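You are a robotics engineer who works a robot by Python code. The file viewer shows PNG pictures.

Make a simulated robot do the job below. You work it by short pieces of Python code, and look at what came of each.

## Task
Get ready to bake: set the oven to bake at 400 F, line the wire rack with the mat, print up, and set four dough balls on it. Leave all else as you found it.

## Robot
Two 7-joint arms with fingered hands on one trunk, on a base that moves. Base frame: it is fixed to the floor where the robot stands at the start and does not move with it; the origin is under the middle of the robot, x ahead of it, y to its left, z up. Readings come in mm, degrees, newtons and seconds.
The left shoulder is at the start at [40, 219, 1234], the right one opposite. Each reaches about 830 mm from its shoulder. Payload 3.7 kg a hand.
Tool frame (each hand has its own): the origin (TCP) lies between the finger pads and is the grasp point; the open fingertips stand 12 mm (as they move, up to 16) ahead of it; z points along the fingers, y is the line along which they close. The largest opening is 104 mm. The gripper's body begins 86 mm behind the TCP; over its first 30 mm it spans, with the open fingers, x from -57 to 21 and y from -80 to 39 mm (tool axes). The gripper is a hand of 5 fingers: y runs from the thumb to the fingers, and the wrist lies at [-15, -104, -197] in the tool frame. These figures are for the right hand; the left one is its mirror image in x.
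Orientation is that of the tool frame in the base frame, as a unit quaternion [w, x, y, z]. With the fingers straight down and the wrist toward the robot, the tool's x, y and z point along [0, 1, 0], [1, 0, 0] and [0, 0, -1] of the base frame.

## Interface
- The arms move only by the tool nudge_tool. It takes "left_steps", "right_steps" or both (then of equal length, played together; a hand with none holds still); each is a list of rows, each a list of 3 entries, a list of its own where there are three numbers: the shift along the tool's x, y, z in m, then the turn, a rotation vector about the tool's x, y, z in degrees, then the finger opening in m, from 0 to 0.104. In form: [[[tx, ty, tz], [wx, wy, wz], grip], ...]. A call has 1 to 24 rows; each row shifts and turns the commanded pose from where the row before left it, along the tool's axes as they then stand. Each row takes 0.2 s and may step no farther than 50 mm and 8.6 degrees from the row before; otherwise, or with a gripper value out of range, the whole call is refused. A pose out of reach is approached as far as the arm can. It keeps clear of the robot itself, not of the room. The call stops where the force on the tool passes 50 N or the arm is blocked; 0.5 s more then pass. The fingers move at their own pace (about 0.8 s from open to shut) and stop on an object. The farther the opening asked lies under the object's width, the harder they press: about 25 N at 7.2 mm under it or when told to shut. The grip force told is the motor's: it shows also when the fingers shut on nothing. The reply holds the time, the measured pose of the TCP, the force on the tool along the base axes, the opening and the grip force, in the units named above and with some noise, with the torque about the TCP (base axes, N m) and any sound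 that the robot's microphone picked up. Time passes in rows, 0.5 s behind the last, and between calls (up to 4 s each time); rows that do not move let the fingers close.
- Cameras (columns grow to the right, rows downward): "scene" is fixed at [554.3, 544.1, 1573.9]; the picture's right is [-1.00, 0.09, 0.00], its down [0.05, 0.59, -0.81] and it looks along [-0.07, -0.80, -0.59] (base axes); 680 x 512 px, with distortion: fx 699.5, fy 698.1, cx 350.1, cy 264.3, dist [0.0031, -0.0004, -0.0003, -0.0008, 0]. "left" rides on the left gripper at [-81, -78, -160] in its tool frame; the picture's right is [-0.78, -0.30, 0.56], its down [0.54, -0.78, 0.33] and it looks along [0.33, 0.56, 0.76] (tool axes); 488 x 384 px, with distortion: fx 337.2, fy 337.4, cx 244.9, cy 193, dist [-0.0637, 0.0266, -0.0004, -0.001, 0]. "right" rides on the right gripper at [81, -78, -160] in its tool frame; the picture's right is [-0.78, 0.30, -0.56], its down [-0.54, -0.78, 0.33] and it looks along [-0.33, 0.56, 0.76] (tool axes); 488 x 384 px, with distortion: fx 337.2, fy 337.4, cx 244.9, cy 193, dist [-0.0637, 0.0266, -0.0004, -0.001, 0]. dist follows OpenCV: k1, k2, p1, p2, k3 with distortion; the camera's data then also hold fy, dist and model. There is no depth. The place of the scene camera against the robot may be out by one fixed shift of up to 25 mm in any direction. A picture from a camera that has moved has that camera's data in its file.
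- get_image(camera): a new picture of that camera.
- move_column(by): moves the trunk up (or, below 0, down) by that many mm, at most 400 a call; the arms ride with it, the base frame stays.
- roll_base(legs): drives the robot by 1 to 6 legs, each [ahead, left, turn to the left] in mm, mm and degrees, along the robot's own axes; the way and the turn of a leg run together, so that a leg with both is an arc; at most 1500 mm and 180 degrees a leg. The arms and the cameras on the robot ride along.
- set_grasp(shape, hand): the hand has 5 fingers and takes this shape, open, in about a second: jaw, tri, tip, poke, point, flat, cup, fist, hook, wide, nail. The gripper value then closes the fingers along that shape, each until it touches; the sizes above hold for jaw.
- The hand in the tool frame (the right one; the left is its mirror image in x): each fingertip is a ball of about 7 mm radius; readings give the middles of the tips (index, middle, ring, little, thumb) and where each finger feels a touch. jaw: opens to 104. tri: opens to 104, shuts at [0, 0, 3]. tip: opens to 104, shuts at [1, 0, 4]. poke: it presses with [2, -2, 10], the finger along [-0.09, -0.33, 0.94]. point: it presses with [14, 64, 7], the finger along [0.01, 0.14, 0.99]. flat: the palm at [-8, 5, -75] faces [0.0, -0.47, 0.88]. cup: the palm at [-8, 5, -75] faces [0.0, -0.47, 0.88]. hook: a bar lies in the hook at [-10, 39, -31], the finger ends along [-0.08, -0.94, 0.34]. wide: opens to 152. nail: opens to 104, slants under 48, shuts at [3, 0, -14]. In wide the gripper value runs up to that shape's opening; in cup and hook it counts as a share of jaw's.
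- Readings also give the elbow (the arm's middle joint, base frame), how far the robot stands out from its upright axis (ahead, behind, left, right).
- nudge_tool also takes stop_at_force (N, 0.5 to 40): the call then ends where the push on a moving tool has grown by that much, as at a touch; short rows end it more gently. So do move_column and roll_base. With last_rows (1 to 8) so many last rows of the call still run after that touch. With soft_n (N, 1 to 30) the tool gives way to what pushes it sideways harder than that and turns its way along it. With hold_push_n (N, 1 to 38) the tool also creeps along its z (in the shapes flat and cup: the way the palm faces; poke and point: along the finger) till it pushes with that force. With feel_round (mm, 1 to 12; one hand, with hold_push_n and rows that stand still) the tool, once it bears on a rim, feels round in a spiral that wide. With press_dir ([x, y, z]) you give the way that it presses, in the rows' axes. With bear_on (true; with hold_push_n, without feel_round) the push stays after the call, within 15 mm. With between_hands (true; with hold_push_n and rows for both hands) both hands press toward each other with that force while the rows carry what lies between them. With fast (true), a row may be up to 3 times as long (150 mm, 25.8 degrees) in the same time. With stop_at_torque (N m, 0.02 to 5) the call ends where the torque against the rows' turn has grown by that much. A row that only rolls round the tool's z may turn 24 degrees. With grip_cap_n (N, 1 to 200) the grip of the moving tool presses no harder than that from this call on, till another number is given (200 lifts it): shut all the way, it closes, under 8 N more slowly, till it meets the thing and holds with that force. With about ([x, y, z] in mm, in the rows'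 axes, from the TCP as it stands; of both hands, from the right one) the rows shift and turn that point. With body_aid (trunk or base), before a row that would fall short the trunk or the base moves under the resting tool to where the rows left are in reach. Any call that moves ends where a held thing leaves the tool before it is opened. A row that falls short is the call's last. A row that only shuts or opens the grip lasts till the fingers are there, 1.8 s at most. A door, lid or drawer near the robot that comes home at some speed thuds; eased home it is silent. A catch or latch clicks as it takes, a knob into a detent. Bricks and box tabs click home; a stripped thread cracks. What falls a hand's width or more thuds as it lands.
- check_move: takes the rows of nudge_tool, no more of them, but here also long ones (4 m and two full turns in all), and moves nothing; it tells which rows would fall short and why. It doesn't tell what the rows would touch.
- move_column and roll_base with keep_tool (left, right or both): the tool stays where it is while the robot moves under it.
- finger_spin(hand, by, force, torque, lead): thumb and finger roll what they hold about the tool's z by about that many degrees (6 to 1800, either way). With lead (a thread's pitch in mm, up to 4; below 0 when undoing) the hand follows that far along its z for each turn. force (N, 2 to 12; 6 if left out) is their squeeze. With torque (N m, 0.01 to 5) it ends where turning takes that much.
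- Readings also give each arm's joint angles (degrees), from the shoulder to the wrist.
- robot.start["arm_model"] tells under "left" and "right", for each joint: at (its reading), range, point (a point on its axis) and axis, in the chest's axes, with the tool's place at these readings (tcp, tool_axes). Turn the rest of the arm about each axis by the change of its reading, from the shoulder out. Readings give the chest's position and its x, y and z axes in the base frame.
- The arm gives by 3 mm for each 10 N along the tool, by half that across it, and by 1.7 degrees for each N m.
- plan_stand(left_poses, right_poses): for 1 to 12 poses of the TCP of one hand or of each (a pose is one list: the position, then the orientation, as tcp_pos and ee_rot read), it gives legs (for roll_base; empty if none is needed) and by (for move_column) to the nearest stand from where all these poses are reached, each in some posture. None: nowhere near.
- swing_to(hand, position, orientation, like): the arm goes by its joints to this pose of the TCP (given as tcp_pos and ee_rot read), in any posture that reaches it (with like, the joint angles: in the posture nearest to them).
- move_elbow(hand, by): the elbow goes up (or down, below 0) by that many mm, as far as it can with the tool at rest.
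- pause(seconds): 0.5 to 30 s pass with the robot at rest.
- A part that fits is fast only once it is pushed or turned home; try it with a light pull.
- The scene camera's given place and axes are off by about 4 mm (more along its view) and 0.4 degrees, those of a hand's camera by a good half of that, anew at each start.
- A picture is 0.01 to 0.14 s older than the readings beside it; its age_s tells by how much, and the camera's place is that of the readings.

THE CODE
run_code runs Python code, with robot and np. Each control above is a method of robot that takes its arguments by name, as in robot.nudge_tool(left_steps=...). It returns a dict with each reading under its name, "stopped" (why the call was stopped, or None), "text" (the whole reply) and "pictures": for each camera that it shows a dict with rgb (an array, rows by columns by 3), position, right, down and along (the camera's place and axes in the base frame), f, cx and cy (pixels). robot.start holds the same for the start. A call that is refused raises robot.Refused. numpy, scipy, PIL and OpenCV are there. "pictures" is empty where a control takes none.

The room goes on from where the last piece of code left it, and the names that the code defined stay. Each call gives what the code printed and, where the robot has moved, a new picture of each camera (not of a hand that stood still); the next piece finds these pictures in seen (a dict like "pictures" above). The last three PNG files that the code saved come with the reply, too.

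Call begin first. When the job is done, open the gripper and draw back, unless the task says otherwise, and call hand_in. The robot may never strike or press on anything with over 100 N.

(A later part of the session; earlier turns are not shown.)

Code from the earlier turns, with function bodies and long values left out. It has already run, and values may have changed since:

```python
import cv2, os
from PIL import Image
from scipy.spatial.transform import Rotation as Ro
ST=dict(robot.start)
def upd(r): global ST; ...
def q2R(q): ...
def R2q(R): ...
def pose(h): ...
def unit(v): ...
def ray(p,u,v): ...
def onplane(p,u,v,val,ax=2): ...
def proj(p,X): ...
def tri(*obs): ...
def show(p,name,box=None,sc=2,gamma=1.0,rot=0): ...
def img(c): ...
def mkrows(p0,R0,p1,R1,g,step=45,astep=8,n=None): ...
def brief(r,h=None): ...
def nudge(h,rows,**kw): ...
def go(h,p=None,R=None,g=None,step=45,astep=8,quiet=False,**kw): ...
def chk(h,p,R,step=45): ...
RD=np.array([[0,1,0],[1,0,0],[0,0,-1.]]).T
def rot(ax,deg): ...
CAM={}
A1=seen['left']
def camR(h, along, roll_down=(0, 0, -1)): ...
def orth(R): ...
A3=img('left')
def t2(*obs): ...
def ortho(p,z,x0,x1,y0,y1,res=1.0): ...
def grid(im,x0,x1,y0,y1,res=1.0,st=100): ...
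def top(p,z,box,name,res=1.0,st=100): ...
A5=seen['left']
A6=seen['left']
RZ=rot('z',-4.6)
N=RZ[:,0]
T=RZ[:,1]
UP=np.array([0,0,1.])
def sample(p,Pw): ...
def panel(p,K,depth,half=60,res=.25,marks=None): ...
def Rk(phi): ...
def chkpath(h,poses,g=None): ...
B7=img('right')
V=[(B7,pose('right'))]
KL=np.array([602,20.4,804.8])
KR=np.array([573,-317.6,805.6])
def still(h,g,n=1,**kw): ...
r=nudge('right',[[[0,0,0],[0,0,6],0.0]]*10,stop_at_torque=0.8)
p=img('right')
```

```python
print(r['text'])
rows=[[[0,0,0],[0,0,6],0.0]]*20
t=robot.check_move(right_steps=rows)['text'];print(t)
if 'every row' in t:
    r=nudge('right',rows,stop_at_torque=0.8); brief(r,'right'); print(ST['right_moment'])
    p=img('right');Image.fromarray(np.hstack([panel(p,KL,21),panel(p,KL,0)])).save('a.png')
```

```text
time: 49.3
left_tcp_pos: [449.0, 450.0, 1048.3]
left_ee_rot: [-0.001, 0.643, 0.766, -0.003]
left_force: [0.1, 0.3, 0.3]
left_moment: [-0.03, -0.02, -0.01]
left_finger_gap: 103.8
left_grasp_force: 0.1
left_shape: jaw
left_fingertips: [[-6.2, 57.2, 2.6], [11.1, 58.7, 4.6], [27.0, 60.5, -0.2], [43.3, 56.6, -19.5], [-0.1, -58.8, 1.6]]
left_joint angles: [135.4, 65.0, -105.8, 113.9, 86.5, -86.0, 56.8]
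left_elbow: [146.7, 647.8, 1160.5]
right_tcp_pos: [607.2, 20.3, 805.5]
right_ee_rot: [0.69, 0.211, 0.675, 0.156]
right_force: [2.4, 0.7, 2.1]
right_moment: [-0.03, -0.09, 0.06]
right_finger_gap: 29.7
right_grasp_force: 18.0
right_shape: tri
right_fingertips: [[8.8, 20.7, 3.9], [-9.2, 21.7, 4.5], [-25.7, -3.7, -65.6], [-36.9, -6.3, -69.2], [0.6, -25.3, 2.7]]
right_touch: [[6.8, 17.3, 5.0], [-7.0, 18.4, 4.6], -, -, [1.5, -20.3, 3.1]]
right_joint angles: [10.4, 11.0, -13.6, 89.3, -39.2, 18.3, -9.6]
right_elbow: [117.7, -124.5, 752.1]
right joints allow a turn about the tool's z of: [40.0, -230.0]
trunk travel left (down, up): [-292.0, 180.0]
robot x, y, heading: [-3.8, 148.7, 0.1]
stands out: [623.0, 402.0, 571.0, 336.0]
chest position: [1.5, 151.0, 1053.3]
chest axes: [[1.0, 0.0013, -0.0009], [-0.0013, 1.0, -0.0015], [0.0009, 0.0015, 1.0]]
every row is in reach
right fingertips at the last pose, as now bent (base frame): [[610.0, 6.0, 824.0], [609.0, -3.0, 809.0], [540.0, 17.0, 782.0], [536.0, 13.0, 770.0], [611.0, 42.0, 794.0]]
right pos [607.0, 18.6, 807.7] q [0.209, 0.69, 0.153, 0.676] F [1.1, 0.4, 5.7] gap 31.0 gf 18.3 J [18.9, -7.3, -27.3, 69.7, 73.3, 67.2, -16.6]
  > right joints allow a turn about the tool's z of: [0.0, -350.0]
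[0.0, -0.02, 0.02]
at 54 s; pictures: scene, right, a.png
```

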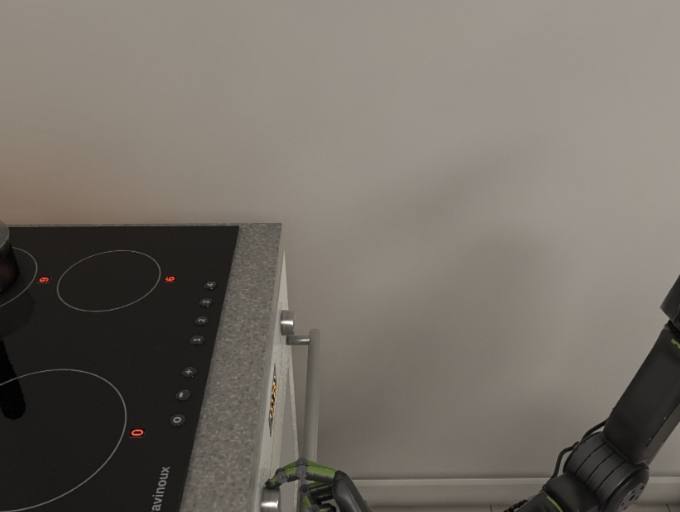

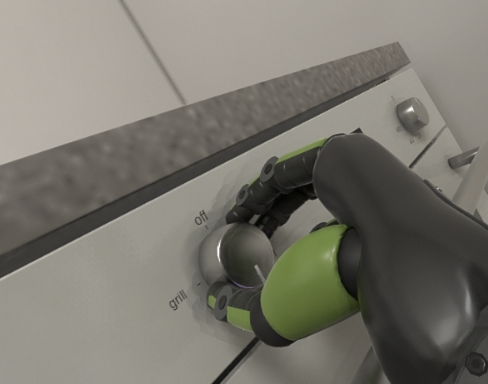

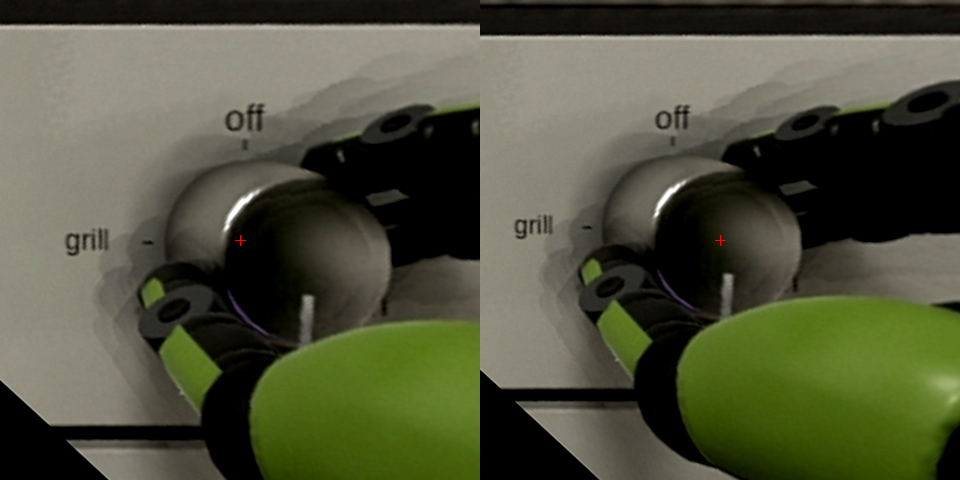

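```python
r=still('right',0.06,3); brief(r,'right')
r=go('right',KL-N*80,Rk(60),step=20)
r=go('right',KL-N*90,Rk(0))
p=img('right');Image.fromarray(np.hstack([panel(p,KL,21),panel(p,KL,0)])).save('a.png')
print(chkpath('right',[(KR-N*90,Rk(0)),(KR-N*90,Rk(-60)),(KR-N*90,Rk(-100)),(KR+N*5,Rk(-100))]+[(KR+N*5,Rk(a)) for a in range(-70,120,30)]))
```

```text
right pos [608.2, 18.4, 807.5] q [0.21, 0.691, 0.153, 0.674] F [-1.1, 0.6, -0.2] gap 61.9 gf 0.0 J [18.9, -7.4, -27.2, 69.8, 73.4, 67.2, -17.0]
  > right joints allow a turn about the tool's z of: [0.0, -350.0]
right pos [519.8, 28.2, 801.7] q [0.21, 0.69, 0.16, 0.674] F [0.1, 1.3, 1.0] gap 61.9 gf 0.0 J [8.6, 1.1, -40.0, 87.1, 79.0, 77.0, -24.0]
  > right joints allow a turn about the tool's z of: [40.0, -320.0]
   err [-2.458  1.384 -3.1  ] 0.5
right pos [514.2, 28.1, 804.7] q [0.519, 0.522, 0.478, 0.478] F [0.1, -0.2, 0.8] gap 61.9 gf 0.0 J [8.8, 19.7, -46.0, 90.5, 62.2, 63.1, -56.0]
  > right joints allow a turn about the tool's z of: [100.0, -70.0]
   err [ 1.91   0.482 -0.1  ] 0.4
every row is in reach
right fingertips at the last pose, as now bent (base frame): [[579.0, -356.0, 803.0], [579.0, -350.0, 787.0], [524.0, -299.0, 786.0], [518.0, -293.0, 775.0], [584.0, -283.0, 820.0]]
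at 60 s; pictures: scene, right, a.png
```

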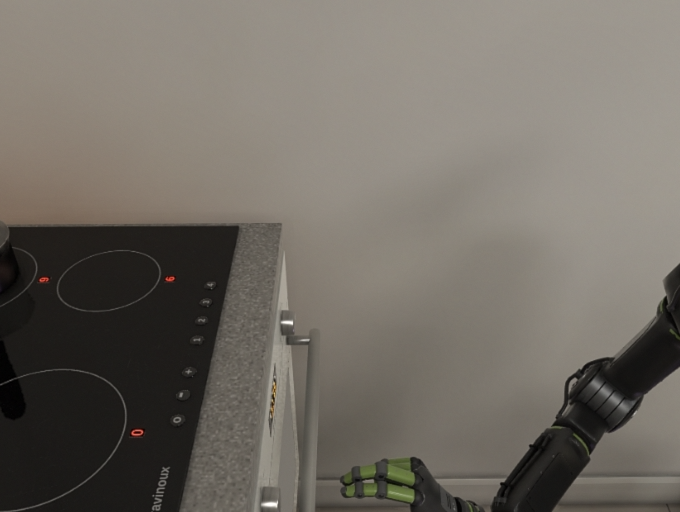

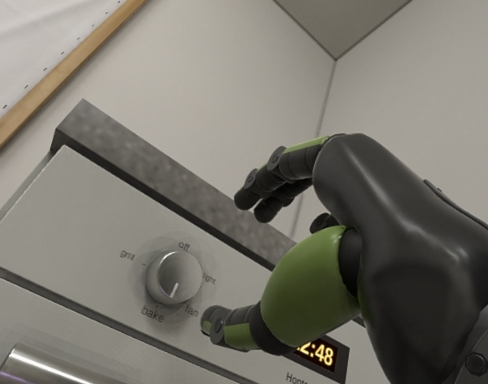

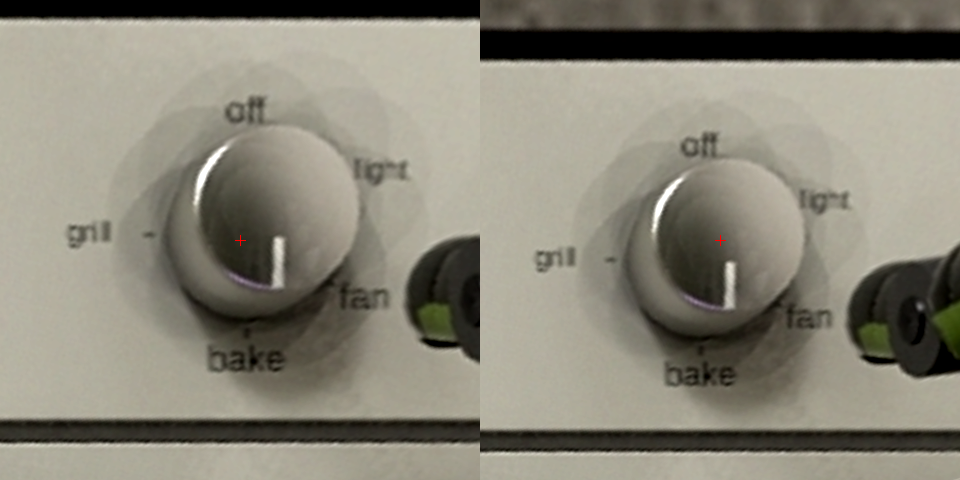

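```python
r=go('right',KR-N*90,Rk(0))
r=go('right',KR-N*70,Rk(56)); V1=img('right'); print(ST['right_elbow'])
r=go('right',KR-N*70,Rk(-50)); V2=img('right'); print(ST['right_elbow'])
mk=[0,54,108,162,216,270]
Image.fromarray(np.vstack([np.hstack([panel(v,KR,0) for v in (V1,V2)]),np.hstack([panel(v,KR,21,marks=mk) for v in (V1,V2)])])).save('a.png')
```

```text
right pos [484.3, -313.8, 807.8] q [0.521, 0.516, 0.48, 0.481] F [0.8, -0.1, 0.2] gap 61.9 gf 0.0 J [-1.7, 58.7, -33.3, 80.1, 69.8, 73.6, -11.9]
  > right joints allow a turn about the tool's z of: [120.0, -140.0]
   err [ 1.01  -3.418  2.2  ] 0.5
right pos [501.8, -308.9, 805.0] q [0.23, 0.684, 0.177, 0.669] F [1.5, 0.9, 0.0] gap 61.9 gf 0.1 J [-2.4, 48.1, -25.1, 94.4, 102.9, 67.6, 1.5]
  > right joints allow a turn about the tool's z of: [70.0, -360.0]
   err [-1.425  3.086 -0.6  ] 0.5
[49.9, -297.7, 836.9]
right pos [502.0, -312.1, 803.7] q [0.673, 0.268, 0.655, 0.212] F [-0.5, 0.7, -0.5] gap 61.9 gf 0.1 J [4.7, 68.8, -38.8, 75.2, 47.1, 64.0, -32.8]
  > right joints allow a turn about the tool's z of: [170.0, -260.0]
   err [-1.225 -0.114 -1.9  ] 0.4
[65.3, -362.5, 929.0]
at 68 s; pictures: scene, right, a.png
```

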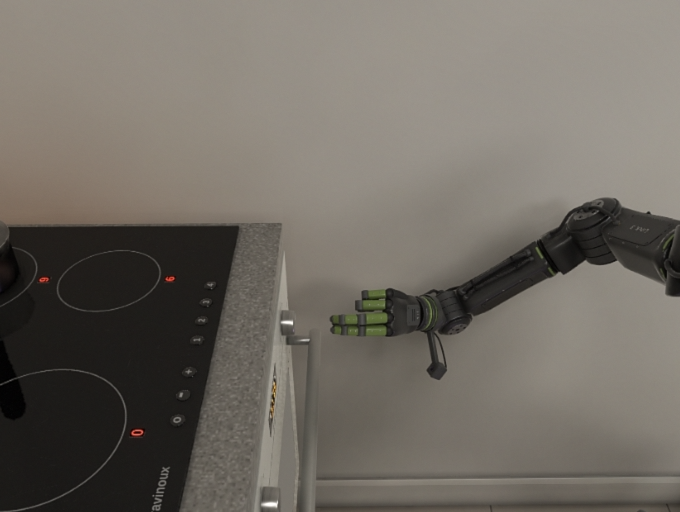

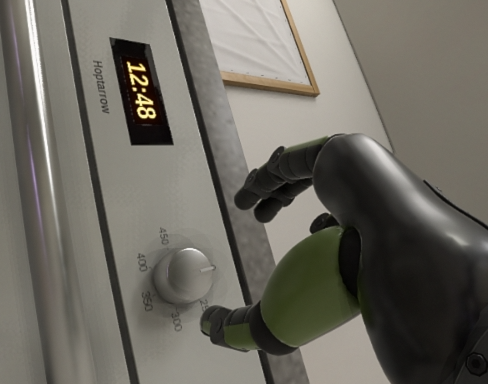

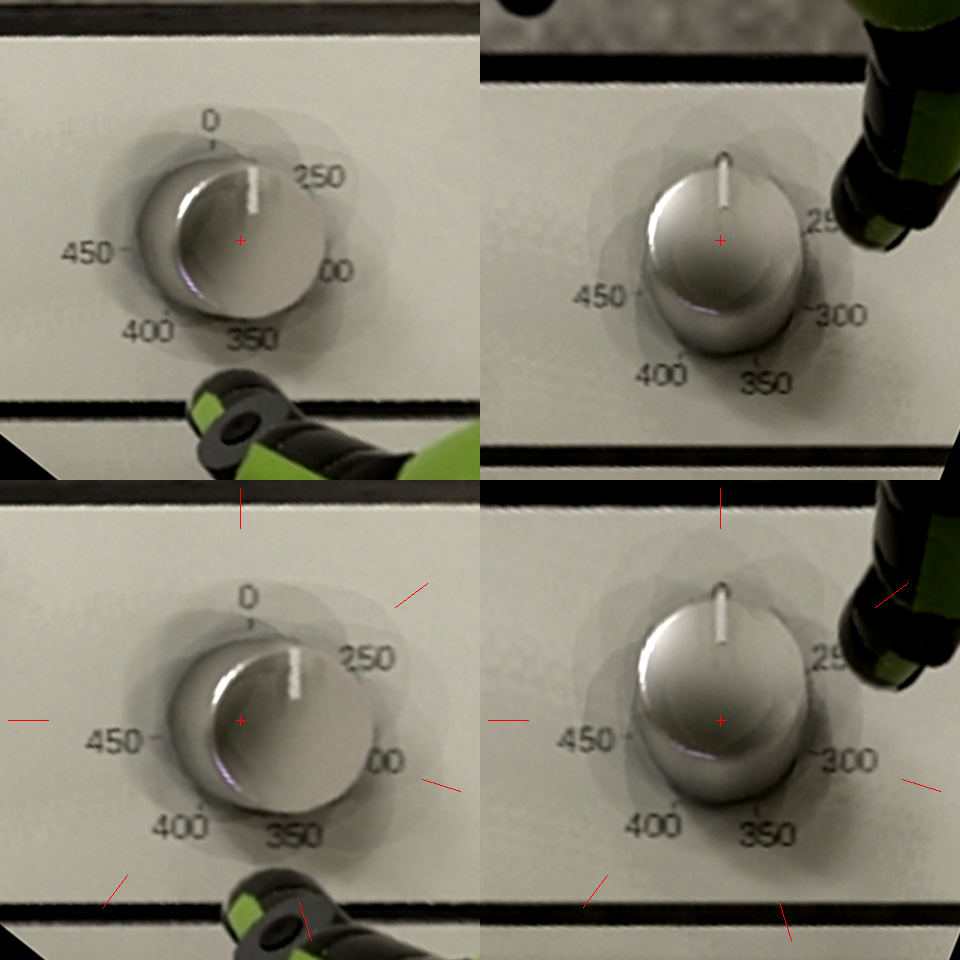

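```python
KR=KR-T*1-UP*.5
r=go('right',KR-N*15,Rk(-50))
r=go('right',KR+N*5,Rk(-50),step=5,stop_at_force=4)
if not r['stopped']:
    r=still('right',0.0,3,grip_cap_n=18); brief(r,'right'); print(ST['right_fingertips'])
    r=nudge('right',[[[0,0,0],[0,0,7],0.0]]*15,stop_at_torque=0.8); brief(r,'right'); print(ST['right_moment'])
    r=still('right',0.06,3)
    r=go('right',KR-N*60,Rk(55),step=20)
    r=go('right',KR-N*70,Rk(-50))
    p=img('right');Image.fromarray(np.hstack([panel(p,KR,21),panel(p,KR,0)])).save('a.png')
```

```text
right pos [559.7, -318.0, 806.3] q [0.674, 0.269, 0.655, 0.213] F [-1.1, -0.2, 0.1] gap 61.9 gf 0.1 J [18.3, 61.1, -41.7, 63.3, 37.7, 60.5, -24.1]
  > right joints allow a turn about the tool's z of: [170.0, -90.0]
   err [ 1.732 -0.606  1.2  ] 0.3
right pos [576.7, -318.5, 805.2] q [0.672, 0.269, 0.655, 0.218] F [0.3, -0.3, 0.7] gap 61.9 gf 0.2 J [23.1, 58.0, -43.4, 57.7, 34.4, 61.2, -20.5]
  > right joints allow a turn about the tool's z of: [170.0, -90.0]
   err [-1.204  0.498  0.1  ] 0.4
right pos [578.8, -317.6, 804.7] q [0.672, 0.269, 0.655, 0.218] F [0.0, 2.3, 0.1] gap 30.8 gf 18.5 J [23.3, 57.9, -43.5, 57.5, 34.3, 61.1, -20.4]
  > right joints allow a turn about the tool's z of: [170.0, -90.0]
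[[9.7, 20.9, 4.1], [-8.5, 23.0, 3.9], [-25.0, -7.4, -61.5], [-35.8, -7.0, -67.9], [-0.2, -25.1, 2.2]]
right pos [577.0, -318.3, 807.7] q [0.236, 0.682, 0.184, 0.667] F [2.4, -0.2, 5.1] gap 30.1 gf 18.0 J [10.1, 37.7, -20.1, 79.2, 94.8, 54.2, 2.0]
  > right joints allow a turn about the tool's z of: [70.0, -200.0]
  > heard: click
[0.02, -0.02, 0.01]
right pos [512.0, -312.9, 803.8] q [0.239, 0.683, 0.187, 0.665] F [0.7, 0.8, -0.8] gap 60.6 gf 0.0 J [-3.8, 41.1, -15.8, 91.5, 95.3, 58.7, 0.9]
  > right joints allow a turn about the tool's z of: [70.0, -190.0]
   err [-1.113  0.885 -1.3  ] 0.2
right pos [504.8, -314.6, 805.6] q [0.675, 0.268, 0.654, 0.212] F [0.3, -0.1, -0.3] gap 60.6 gf 0.1 J [0.4, 65.5, -29.9, 74.5, 41.0, 61.7, -29.7]
  > right joints allow a turn about the tool's z of: [170.0, -260.0]
   err [ 1.655 -1.617  0.5  ] 0.4
at 83 s; pictures: scene, a.png
```

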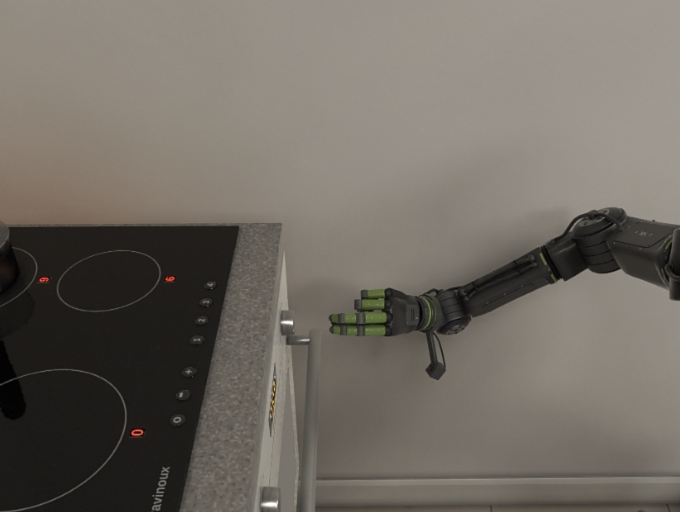

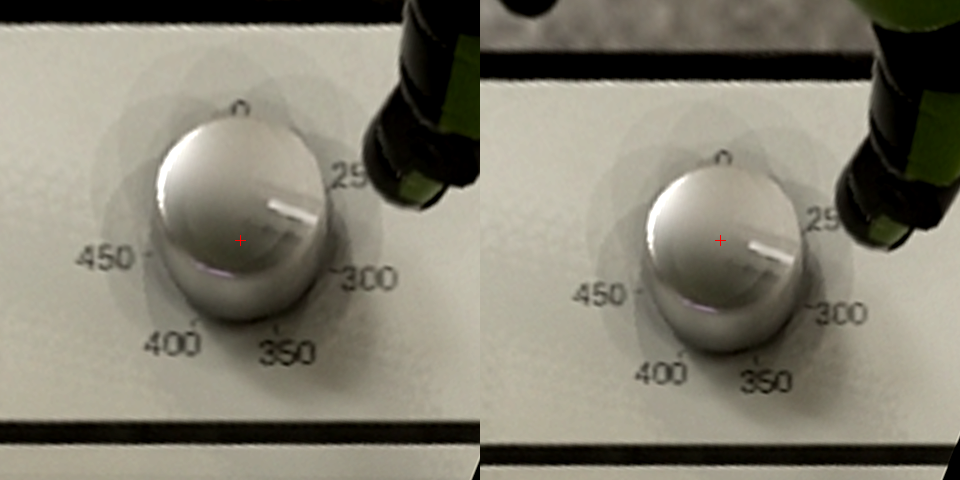

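```python
r=go('right',KR-N*15,Rk(-50),quiet=True)
r=go('right',KR+N*5,Rk(-50),step=5,stop_at_force=4)
if not r['stopped']:
    r=still('right',0.0,3,grip_cap_n=18); brief(r,'right'); print(ST['right_fingertips'])
    r=nudge('right',[[[0,0,0],[0,0,100/15],0.0]]*15,stop_at_torque=0.8); brief(r,'right'); print(ST['right_moment'])
    r=still('right',0.06,3); brief(r,'right')
    r=go('right',KR-N*60,Rk(50),step=20)
    r=go('right',KR-N*70,Rk(-50))
    p=img('right');Image.fromarray(np.hstack([panel(p,KR,21,marks=[210]),panel(p,KR,0,marks=[210])])).save('a.png')
```

```text
right pos [576.2, -318.7, 806.1] q [0.676, 0.269, 0.653, 0.213] F [0.4, -0.2, -0.4] gap 60.6 gf 0.1 J [20.4, 56.2, -36.5, 57.6, 29.1, 59.7, -18.8]
  > right joints allow a turn about the tool's z of: [170.0, -90.0]
   err [-1.704  0.298  1.   ] 0.4
right pos [577.1, -318.9, 806.3] q [0.675, 0.269, 0.653, 0.214] F [1.1, 1.6, 1.7] gap 31.3 gf 18.0 J [20.4, 56.2, -36.5, 57.6, 29.1, 59.8, -18.8]
  > right joints allow a turn about the tool's z of: [170.0, -90.0]
[[8.7, 23.3, 4.0], [-9.1, 21.4, 3.7], [-24.1, -7.0, -62.5], [-36.2, -7.7, -68.3], [0.1, -24.9, 2.7]]
right pos [576.2, -320.5, 805.8] q [0.266, 0.675, 0.215, 0.654] F [1.7, -0.1, 0.9] gap 30.6 gf 17.9 J [8.6, 33.9, -13.8, 77.3, 84.9, 49.7, 2.3]
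  > right joints allow a turn about the tool's z of: [70.0, -190.0]
  > heard: click, click
[-0.01, -0.04, 0.02]
right pos [576.2, -320.2, 805.4] q [0.267, 0.676, 0.214, 0.653] F [0.2, 0.0, -0.1] gap 59.9 gf 0.2 J [8.6, 33.9, -13.9, 77.2, 84.7, 49.8, 2.3]
  > right joints allow a turn about the tool's z of: [70.0, -190.0]
right pos [513.8, -313.0, 805.3] q [0.268, 0.674, 0.213, 0.655] F [0.0, -0.7, -0.3] gap 59.9 gf 0.0 J [-4.7, 36.8, -10.1, 90.1, 87.0, 53.8, 0.0]
  > right joints allow a turn about the tool's z of: [70.0, -190.0]
   err [0.687 0.785 0.2  ] 0.2
right pos [503.7, -313.4, 804.4] q [0.673, 0.266, 0.656, 0.212] F [0.2, -1.0, -0.2] gap 59.9 gf 0.0 J [-2.7, 63.4, -23.4, 74.5, 35.7, 59.9, -26.7]
  > right joints allow a turn about the tool's z of: [170.0, -260.0]
   err [ 0.555 -0.417 -0.7  ] 0.5
at 98 s; pictures: scene, a.png
```

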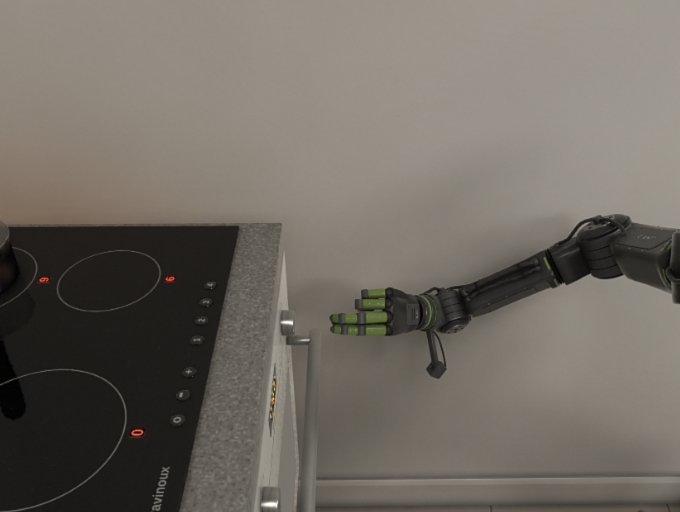

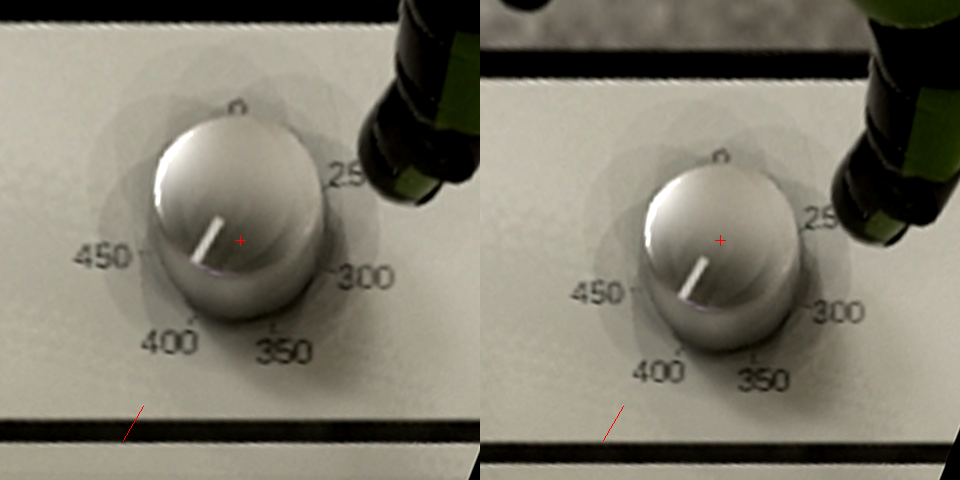

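```python
r=go('right',[400,-200,830],RD@rot('x',-40))
r=go('right',[330,-170,850],RD@rot('x',-15))
p=img('right');show(p,'a',sc=2,gamma=.8)
```

```text
right pos [399.1, -200.5, 831.7] q [0.242, 0.664, 0.664, 0.244] F [-0.7, -0.3, 0.5] gap 59.9 gf 0.0 J [-63.0, 68.7, 31.5, 138.5, 151.4, 35.0, -84.7]
  > right joints allow a turn about the tool's z of: [20.0, -20.0]
   err [-0.9 -0.5  1.7] 0.3
right pos [387.5, -194.3, 833.4] q [0.219, 0.671, 0.673, 0.221] F [0.3, -0.2, -0.4] gap 59.9 gf 0.3 J [-67.6, 68.5, 38.4, 142.1, 163.2, 36.5, -93.3]
  > right hand out of reach, approached as far as the arm can: row 1 (row 1: joint 1, 4, 5 at its end (1 is at the shoulder); short by 6.0 mm and 2.0 degrees)
  > right joints allow a turn about the tool's z of: [0.0, 0.0]
   err [ 57.5 -24.3 -16.6] 21.3
at 101 s; pictures: scene, right, a.png
```

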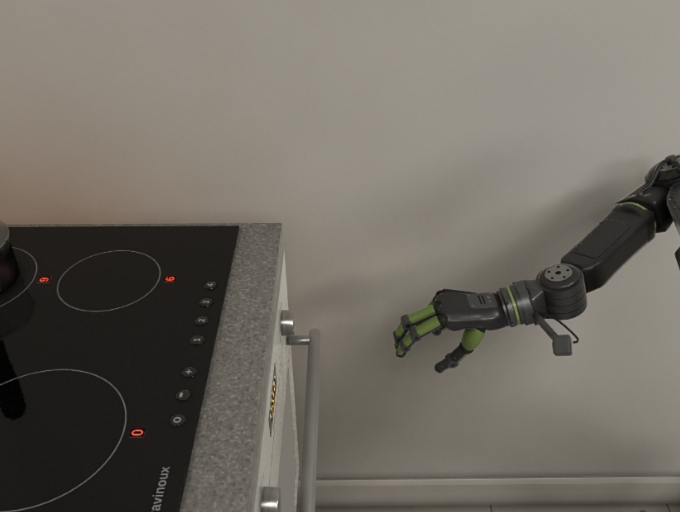

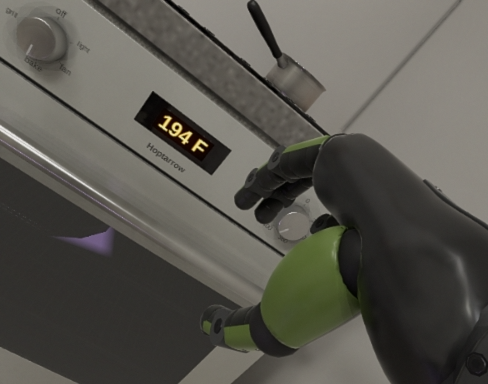

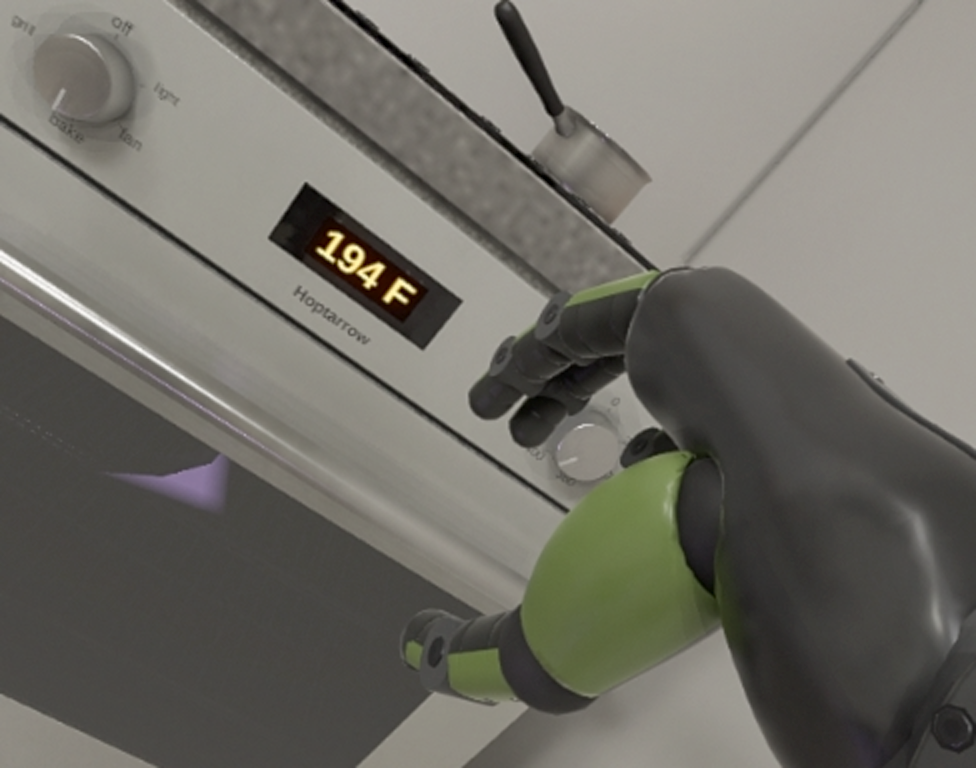

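```python
AM=robot.start['arm_model']
from scipy.optimize import least_squares
def fk(h,q,chest=None):
    m=AM[h];R=np.eye(3);t=np.zeros(3);pts=[]
    for i in range(7):
        a=np.array(m['axis'][i]);c=np.array(m['point'][i])
        pts.append(R@c+t)
        Ri=Ro.from_rotvec(a/np.linalg.norm(a)*np.radians(q[i]-m['at'][i])).as_matrix()
        t=t+R@(c-Ri@c);R=R@Ri
    p=R@np.array(m['tcp'])+t;Rt=R@np.array(m['tool_axes']).T
    cp,cR=chest if chest is not None else (np.array(ST['chest position']),np.array(ST['chest axes']).T)
    return cp+cR@p,cR@Rt,np.array([cp+cR@x for x in pts])
for h in('left','right'):
    p,R,pts=fk(h,ST[h+'_joint angles']);print(p,pose(h)[0],np.degrees(Ro.from_matrix(R.T@pose(h)[1]).magnitude()),pts[3],ST[h+'_elbow'])
def ik(h,p,R,q0,chest=None,w=0.02,qref=None):
    rg=np.array(AM[h]['range'],float);lo=rg[:,0]+2;hi=rg[:,1]-2;q0=np.clip(q0,lo+.1,hi-.1)
    qref=q0 if qref is None else np.array(qref)
    def f(q):
        a,B,_=fk(h,q,chest)
        return np.r_[a-p,3*Ro.from_matrix(B.T@R).as_rotvec(degrees=True),w*(q-qref)]
    s=least_squares(f,q0,bounds=(lo,hi),max_nfev=60)
    return s.x,float(np.linalg.norm(s.fun[:6]))
print(robot.start['chest axes'])
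```

```text
[ 444.053  450.615 1050.375] [ 446.4  448.  1048.5] 0.30123682940409613 [ 145.941  650.195 1157.596] [150.2, 649.6, 1157.6]
[ 384.543 -193.046  835.114] [ 387.5 -194.3  833.4] 0.20388144504733885 [ -53.363 -367.687 1000.149] [-49.8, -370.6, 999.1]
[[1.0, 0.0, -0.002], [0.0, 1.0, 0.002], [0.002, -0.002, 1.0]]
at 101 s; pictures: none, as the robot has not moved
```

```python
r=upd(robot.move_column(by=178)); brief(r)
r=upd(robot.roll_base(legs=[[0,450,0],[0,0,-4.7]])); brief(r); print(ST['robot x, y, heading'],ST['stands out'])
O=np.array([372,350,0.])
def W(u,v,z): return O+N*u+T*v+UP*z
def U(p): p=np.array(p,float); return np.array([(p-O)@N,(p-O)@T,p[2]])
RT=RZ@RD
print(U([*ST['robot x, y, heading'][:2],0]),U(pose('right')[0]),U(pose('left')[0]))
q,e=ik('right',W(100,0,1080),RT@rot('x',-15),[20,35,20,110,30,-85,10]);print(q,e)
```

```text
left pos [446.6, 447.8, 1225.2] q [-0.001, 0.643, 0.766, -0.002] F [0.0, 0.0, -0.2] gap 103.8 gf 0.0 J [135.2, 65.2, -105.5, 114.2, 86.3, -86.0, 56.9]
right pos [388.0, -196.6, 1011.1] q [0.22, 0.671, 0.673, 0.22] F [0.1, 0.4, -0.7] gap 59.9 gf 0.1 J [-66.4, 67.9, 37.4, 141.9, 163.5, 36.1, -94.2]
left pos [469.9, 857.1, 1226.7] q [-0.002, 0.673, 0.74, -0.001] F [-0.4, 0.0, 0.0] gap 103.8 gf 0.0 J [135.2, 65.1, -105.5, 114.0, 86.4, -86.1, 56.9]
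right pos [358.3, 219.0, 1011.0] q [0.228, 0.699, 0.644, 0.21] F [0.2, 0.4, 0.6] gap 59.9 gf 0.1 J [-66.4, 67.9, 37.4, 142.0, 163.6, 36.2, -94.3]
[3.0, 594.1, -4.8] [523.0, 290.0, 570.0, 593.0]
[-387.388  213.72     0.   ] [  -3.15  -131.677 1011.   ] [  56.916  513.318 1226.7  ]
[  32.632   19.906   -8.826  128.908   16.129 -105.347   19.894] 0.010155561261010798
at 107 s; pictures: scene, right, left
```

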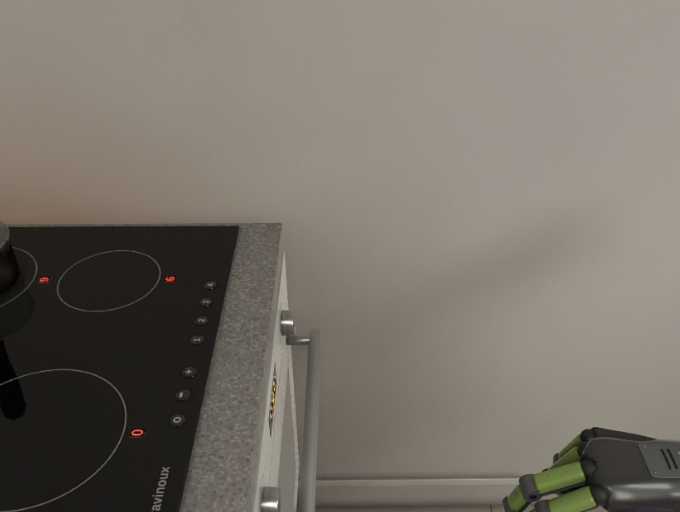

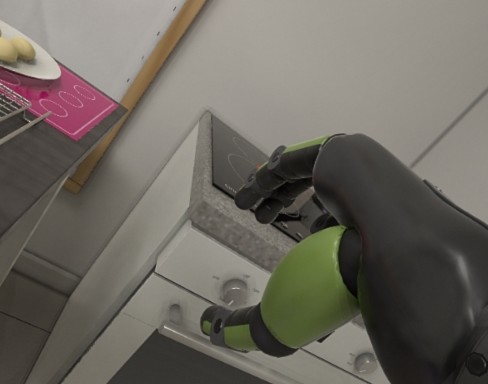

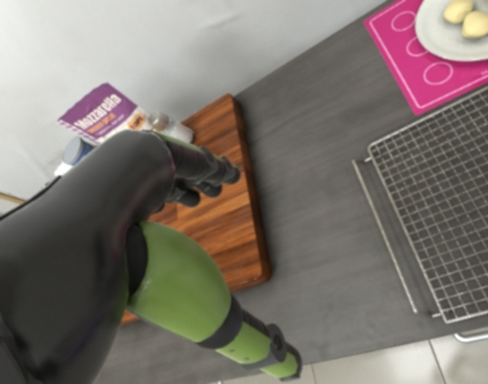

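```python
def swing(h,p,R,like):
    r=upd(robot.swing_to(hand=h,position=[float(a) for a in p],orientation=R2q(R),like=[float(a) for a in like])); brief(r,h); return r
Rr=RT@rot('x',-15)
q,e=ik('right',W(90,-60,1090),Rr,[20,35,20,110,30,-85,10]);print(q,e)
r=swing('right',W(90,-60,1090),Rr,q)
```

```text
[  30.203   28.114    0.825  129.065   27.171 -103.515   17.301] 0.00722900671418736
right pos [458.4, 282.7, 1089.8] q [0.096, 0.729, 0.672, 0.089] F [-0.1, -0.1, 0.4] gap 59.9 gf 0.1 J [37.7, 56.2, -20.9, 129.6, 41.6, -86.7, 43.3]
at 111 s; pictures: scene, right
```

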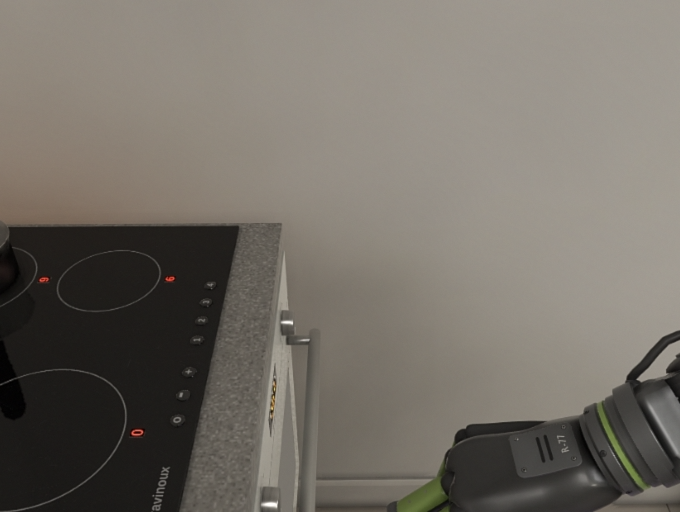

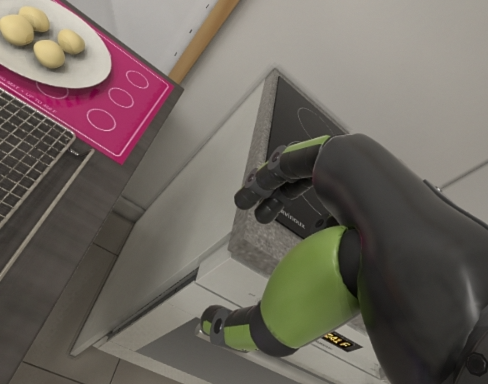

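```python
C0=seen['right']
for R in (RT@rot('x',25),rot('z',60)@RT@rot('x',20),rot('z',90)@RT@rot('x',10)):
    print((R@CAM['right'][1])[:,2], chk('right',W(-50,60,1000),R).split('\n')[0])
```

```text
[ 0.156 -0.348 -0.925] every row is in reach
[ 0.425  0.026 -0.905] every row is in reach
[ 0.367  0.388 -0.846] every row is in reach
at 111 s; pictures: scene
```

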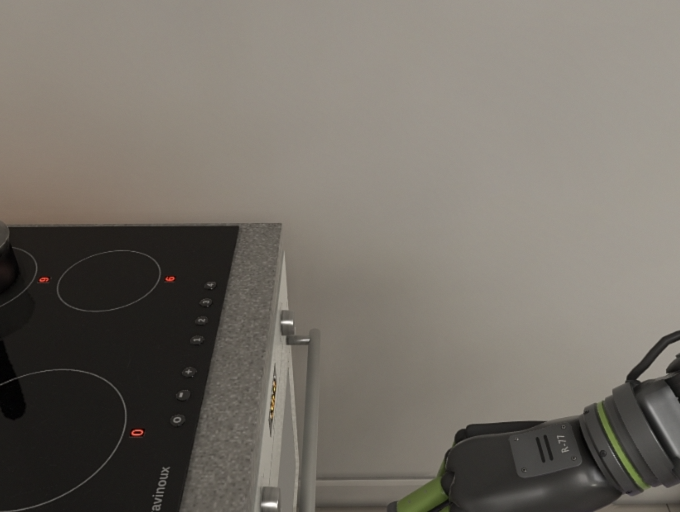

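```python
r=go('right',W(-70,60,1000),rot('z',50)@RT@rot('x',25))
C1=img('right');show(C1,'a',sc=2,gamma=.7)
```

```text
right pos [306.6, 416.4, 1001.9] q [-0.081, 0.369, 0.904, -0.201] F [0.1, -1.0, 0.8] gap 59.9 gf 0.1 J [57.1, 45.2, -54.2, 132.1, 73.9, -102.1, 25.8]
  > right joints allow a turn about the tool's z of: [160.0, -200.0]
   err [-0.437  0.979  1.9  ] 0.2
at 113 s; pictures: scene, right, a.png
```

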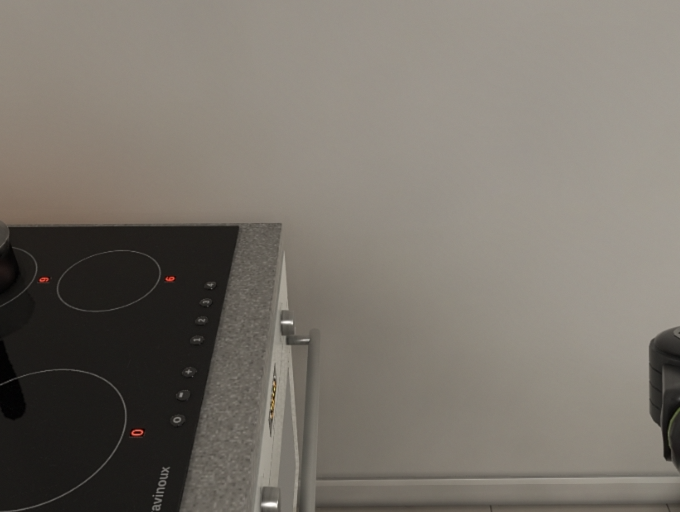

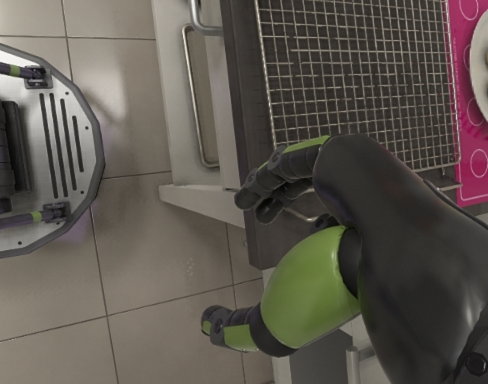

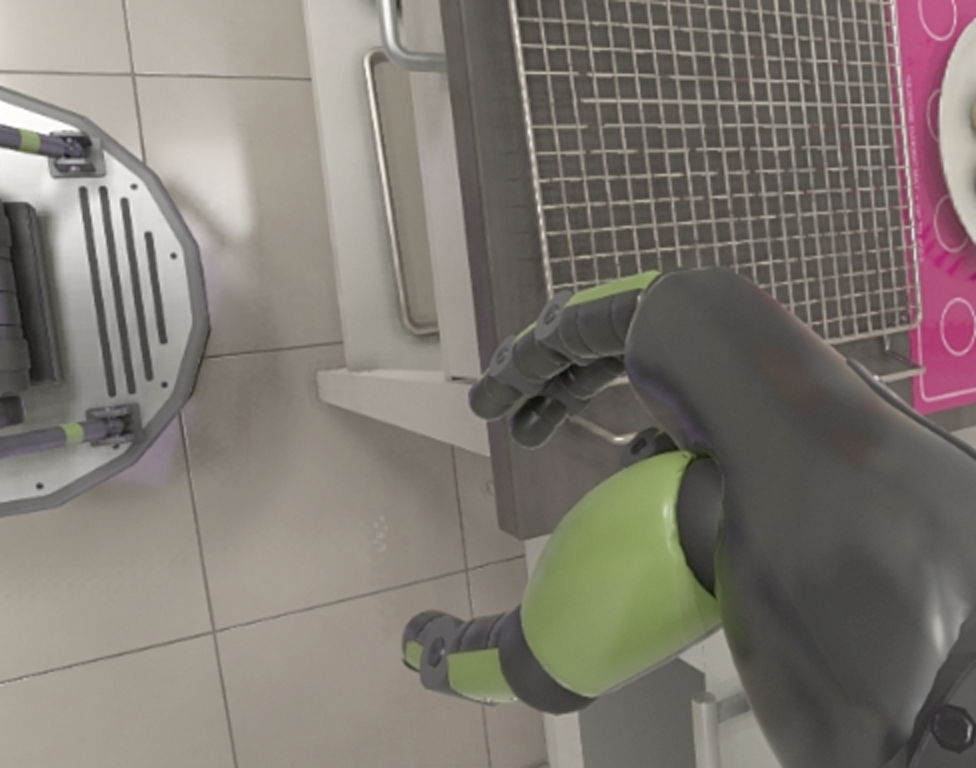

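```python
for z in(0,100,200,300): print(z,'base front',U(onplane(C1,105,160,z)),'base right',U(onplane(C1,0,257,z)))
print('leg',U(onplane(C1,159,187,0)))
print('handle',U(onplane(C1,190,10,790)))
r=go('right',W(120,150,1060),rot('z',50)@RT@rot('x',10))
C2=img('right');show(C2,'a',sc=2,gamma=.8)
r=go('right',W(330,130,1050),rot('z',30)@RT@rot('x',0))
C3=img('right');show(C3,'b',sc=2,gamma=.8)
```

```text
0 base front [-132.432  186.167    0.   ] base right [-464.267  -70.794    0.   ]
100 base front [-132.678  179.767  100.   ] base right [-436.336  -55.375  100.   ]
200 base front [-132.923  173.368  200.   ] base right [-408.405  -39.955  200.   ]
300 base front [-133.169  166.969  300.   ] base right [-380.474  -24.535  300.   ]
leg [28.272 77.696  0.   ]
handle [-21.331 300.535 790.   ]
right pos [503.6, 489.7, 1057.5] q [-0.036, 0.377, 0.922, -0.083] F [0.6, 0.6, -0.2] gap 59.9 gf 0.1 J [69.4, 25.1, -52.8, 93.6, 67.6, -91.2, 6.6]
  > right joints allow a turn about the tool's z of: [160.0, -90.0]
   err [-0.043 -0.193 -2.5  ] 0.4
right pos [709.5, 449.6, 1052.9] q [0.001, 0.536, 0.844, 0.004] F [0.4, 0.1, -0.1] gap 59.9 gf 0.0 J [81.9, 6.2, -51.4, 33.4, 59.7, -65.4, -10.2]
  > right joints allow a turn about the tool's z of: [60.0, -10.0]
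   err [-1.863 -3.516  2.9  ] 0.5
at 116 s; pictures: scene, right, a.png, b.png
```

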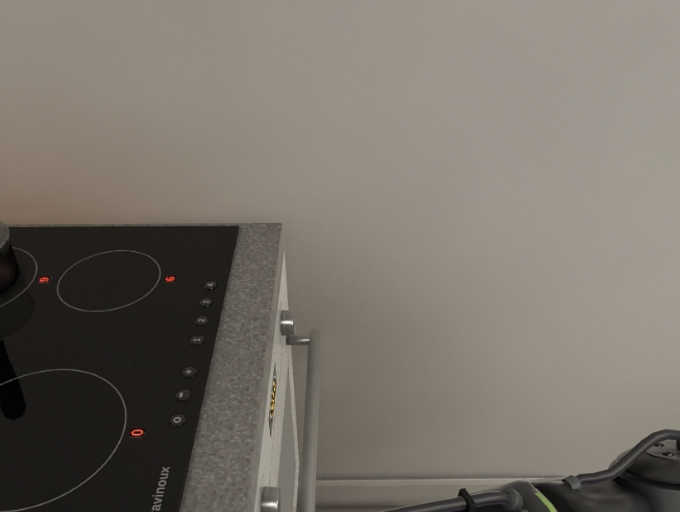

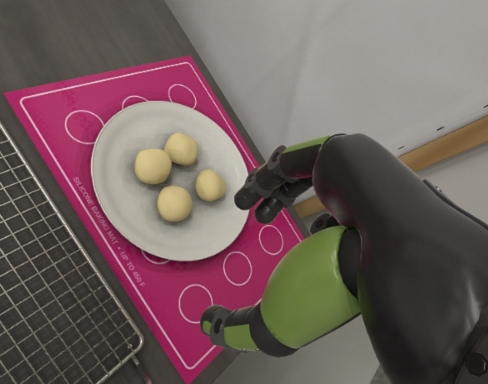

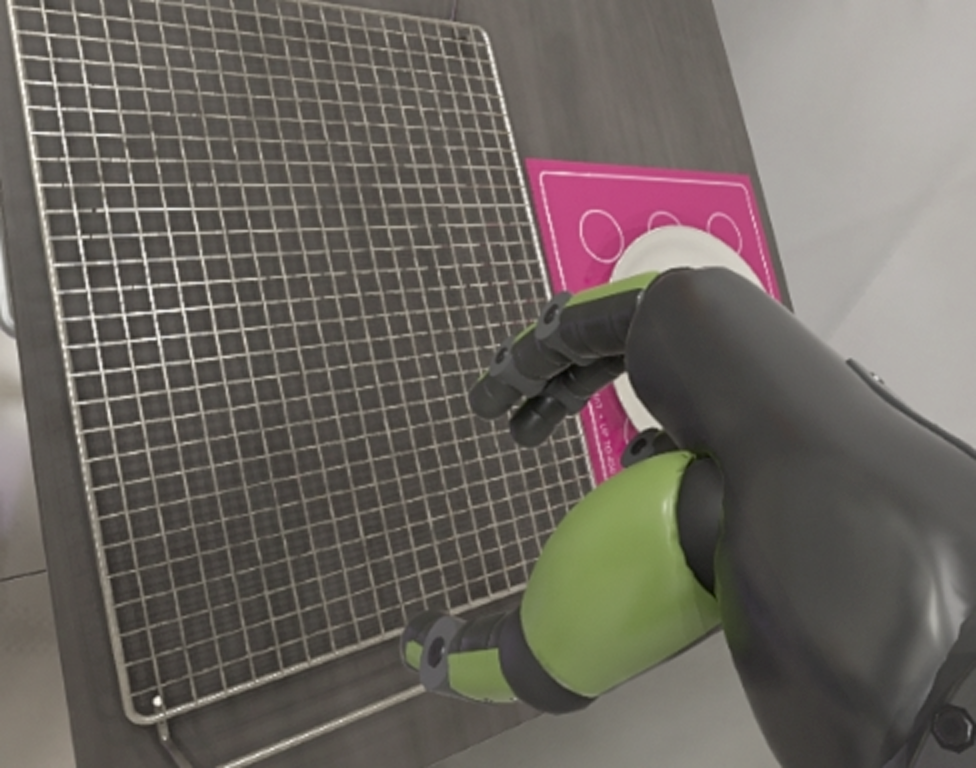

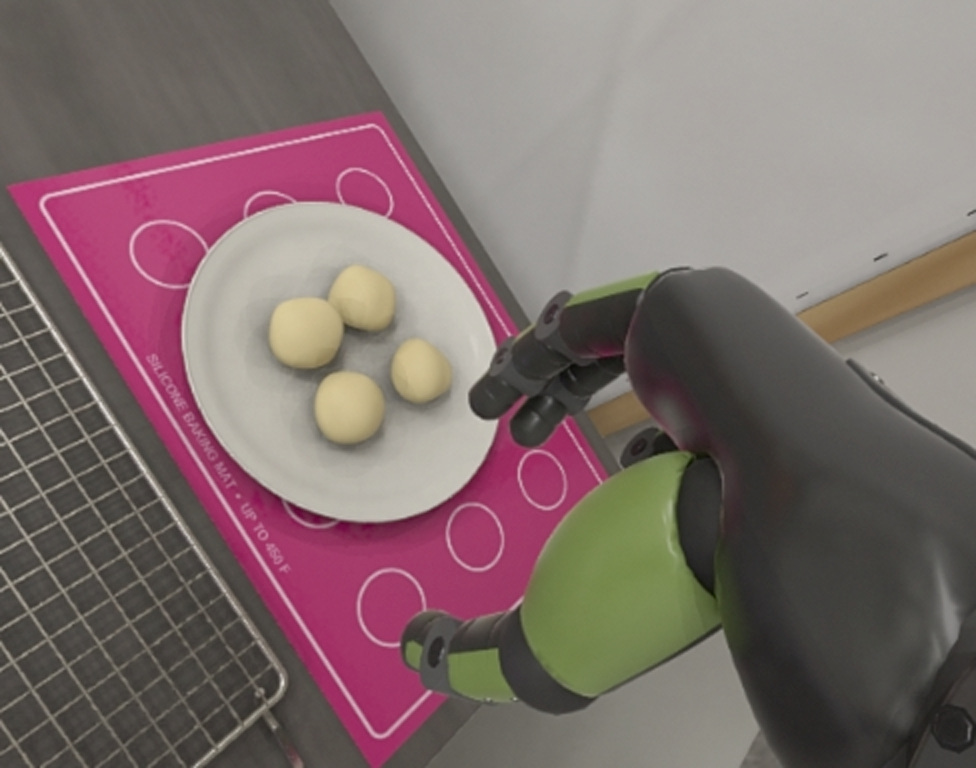

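```python
def pinkness(rgb):
    a=rgb.astype(float); return (a[...,0]-a[...,1])/(a[...,0]+a[...,1]+20)
def rays(p,uv):
    K=np.array([[p['f'],0,p['cx']],[0,p.get('fy',p['f']),p['cy']],[0,0,1]])
    x=cv2.undistortPointsIter(np.array(uv,float).reshape(-1,1,2),K,np.array(p['dist'],float),None,None,(3,50,1e-9))[:,0]
    return x[:,:1]*p['right']+x[:,1:]*p['down']+p['along']
def bp(p,uv,z):
    d=rays(p,uv);o=p['position'];X=o+d*((z-o[2])/d[:,2])[:,None]
    return np.stack([(X-O)@N,(X-O)@T],1)
def rimpts(p,c,z,r):
    pk=pinkness(p['rgb']).astype(np.float32);br=p['rgb'].astype(np.float32)[...,1];out=[]
    for a in np.radians(np.arange(0,360,4)):
        rr=np.arange(r-14,r+14,.25)
        uv=proj(p,[W(c[0]+x*np.cos(a),c[1]+x*np.sin(a),z) for x in rr]).astype(np.float32)
        if uv.min()<1 or uv[:,0].max()>486 or uv[:,1].max()>382: continue
        g=cv2.remap(br,uv[None,:,0],uv[None,:,1],cv2.INTER_LINEAR)[0];k=cv2.remap(pk,uv[None,:,0],uv[None,:,1],cv2.INTER_LINEAR)[0]
        if not(g[:8].mean()>130 and k[-8:].mean()>.3 and k[:8].mean()<.1): continue
        th=(g[:8].mean()+np.median(g[-16:]))/2
        i=np.argmax(g<th); out.append(uv[i])
    return np.array(out)
views=[C3,C0,C2,A3,A5,A6,A1]
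pts=[rimpts(p,(434,213),878,100) for p in views];print([len(x) for x in pts])
def fitrim(idx):
    def f(x): return np.concatenate([np.linalg.norm(bp(views[i],pts[i],x[2])-x[:2],axis=1)-x[3] for i in idx])
    s=least_squares(f,[434,213,878,100],loss='soft_l1');return s.x,np.abs(s.fun).mean()
print(fitrim([0,1,2]),fitrim([3,4,5,6]),fitrim(range(7)))
def Ut(*o): X,e=t2(*o); return U(X),e
print('mat FL',Ut((C2,526,158),(C3,8,187)))
print('mat BL',Ut((C2,750,175),(C3,383,112)))
print('mat FR',Ut((C0,244,328),(C3,376,768),(C1,918,414)))
print('mat BR',U(onplane(C0,175,84,861)),'table BR',U(onplane(C0,184,88,860)))
print('rack BR',Ut((C3,284,690),(C1,917,324),(C0,148,276)))
for n,(u,v) in dict(FR=(135,718),BL=(482,30)).items(): print(n,U(onplane(C2,u/2,v/2,881)))
def orthoU(p,z,u0,u1,v0,v1,res=1.,st=50):
    us=np.arange(u1,u0,-res);vs=np.arange(v1,v0,-res);A,B=np.meshgrid(us,vs,indexing='ij')
    im=sample(p,O+A[...,None]*N+B[...,None]*T+UP*z)
    return grid(im,u0,u1,v0,v1,res,st) if st else im
def topU(p,z,name,box=(-20,620,-40,720),res=.75,st=50): Image.fromarray(orthoU(p,z,*box,res,st)).save(name+'.png')
topU(C2,881,'a');topU(C3,861,'b')
```

```text
[73, 40, 33, 82, 81, 70, 50]
(array([436.996, 209.986, 879.111,  99.186]), np.float64(0.884115143813375)) (array([435.463, 212.888, 882.891, 100.096]), np.float64(0.6815754024873016)) (array([434.347, 211.632, 883.534,  99.575]), np.float64(1.4611432252328442))
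mat FL (array([324.281, 371.054, 852.079]), [1.0, 1.0])
mat BL (array([588.266, 373.558, 847.997]), [1.0, 1.0])
mat FR (array([324.551,  19.992, 856.798]), [0.6, 1.2, 1.5])
mat BR [581.149  21.824 861.   ] table BR [591.367   3.264 860.   ]
rack BR (array([303.08 ,  85.998, 874.277]), [2.0, 1.3, 0.9])
FR [ 26.744  81.975 881.   ]
BL [288.958 450.324 881.   ]
at 116 s; pictures: a.png, b.png
```

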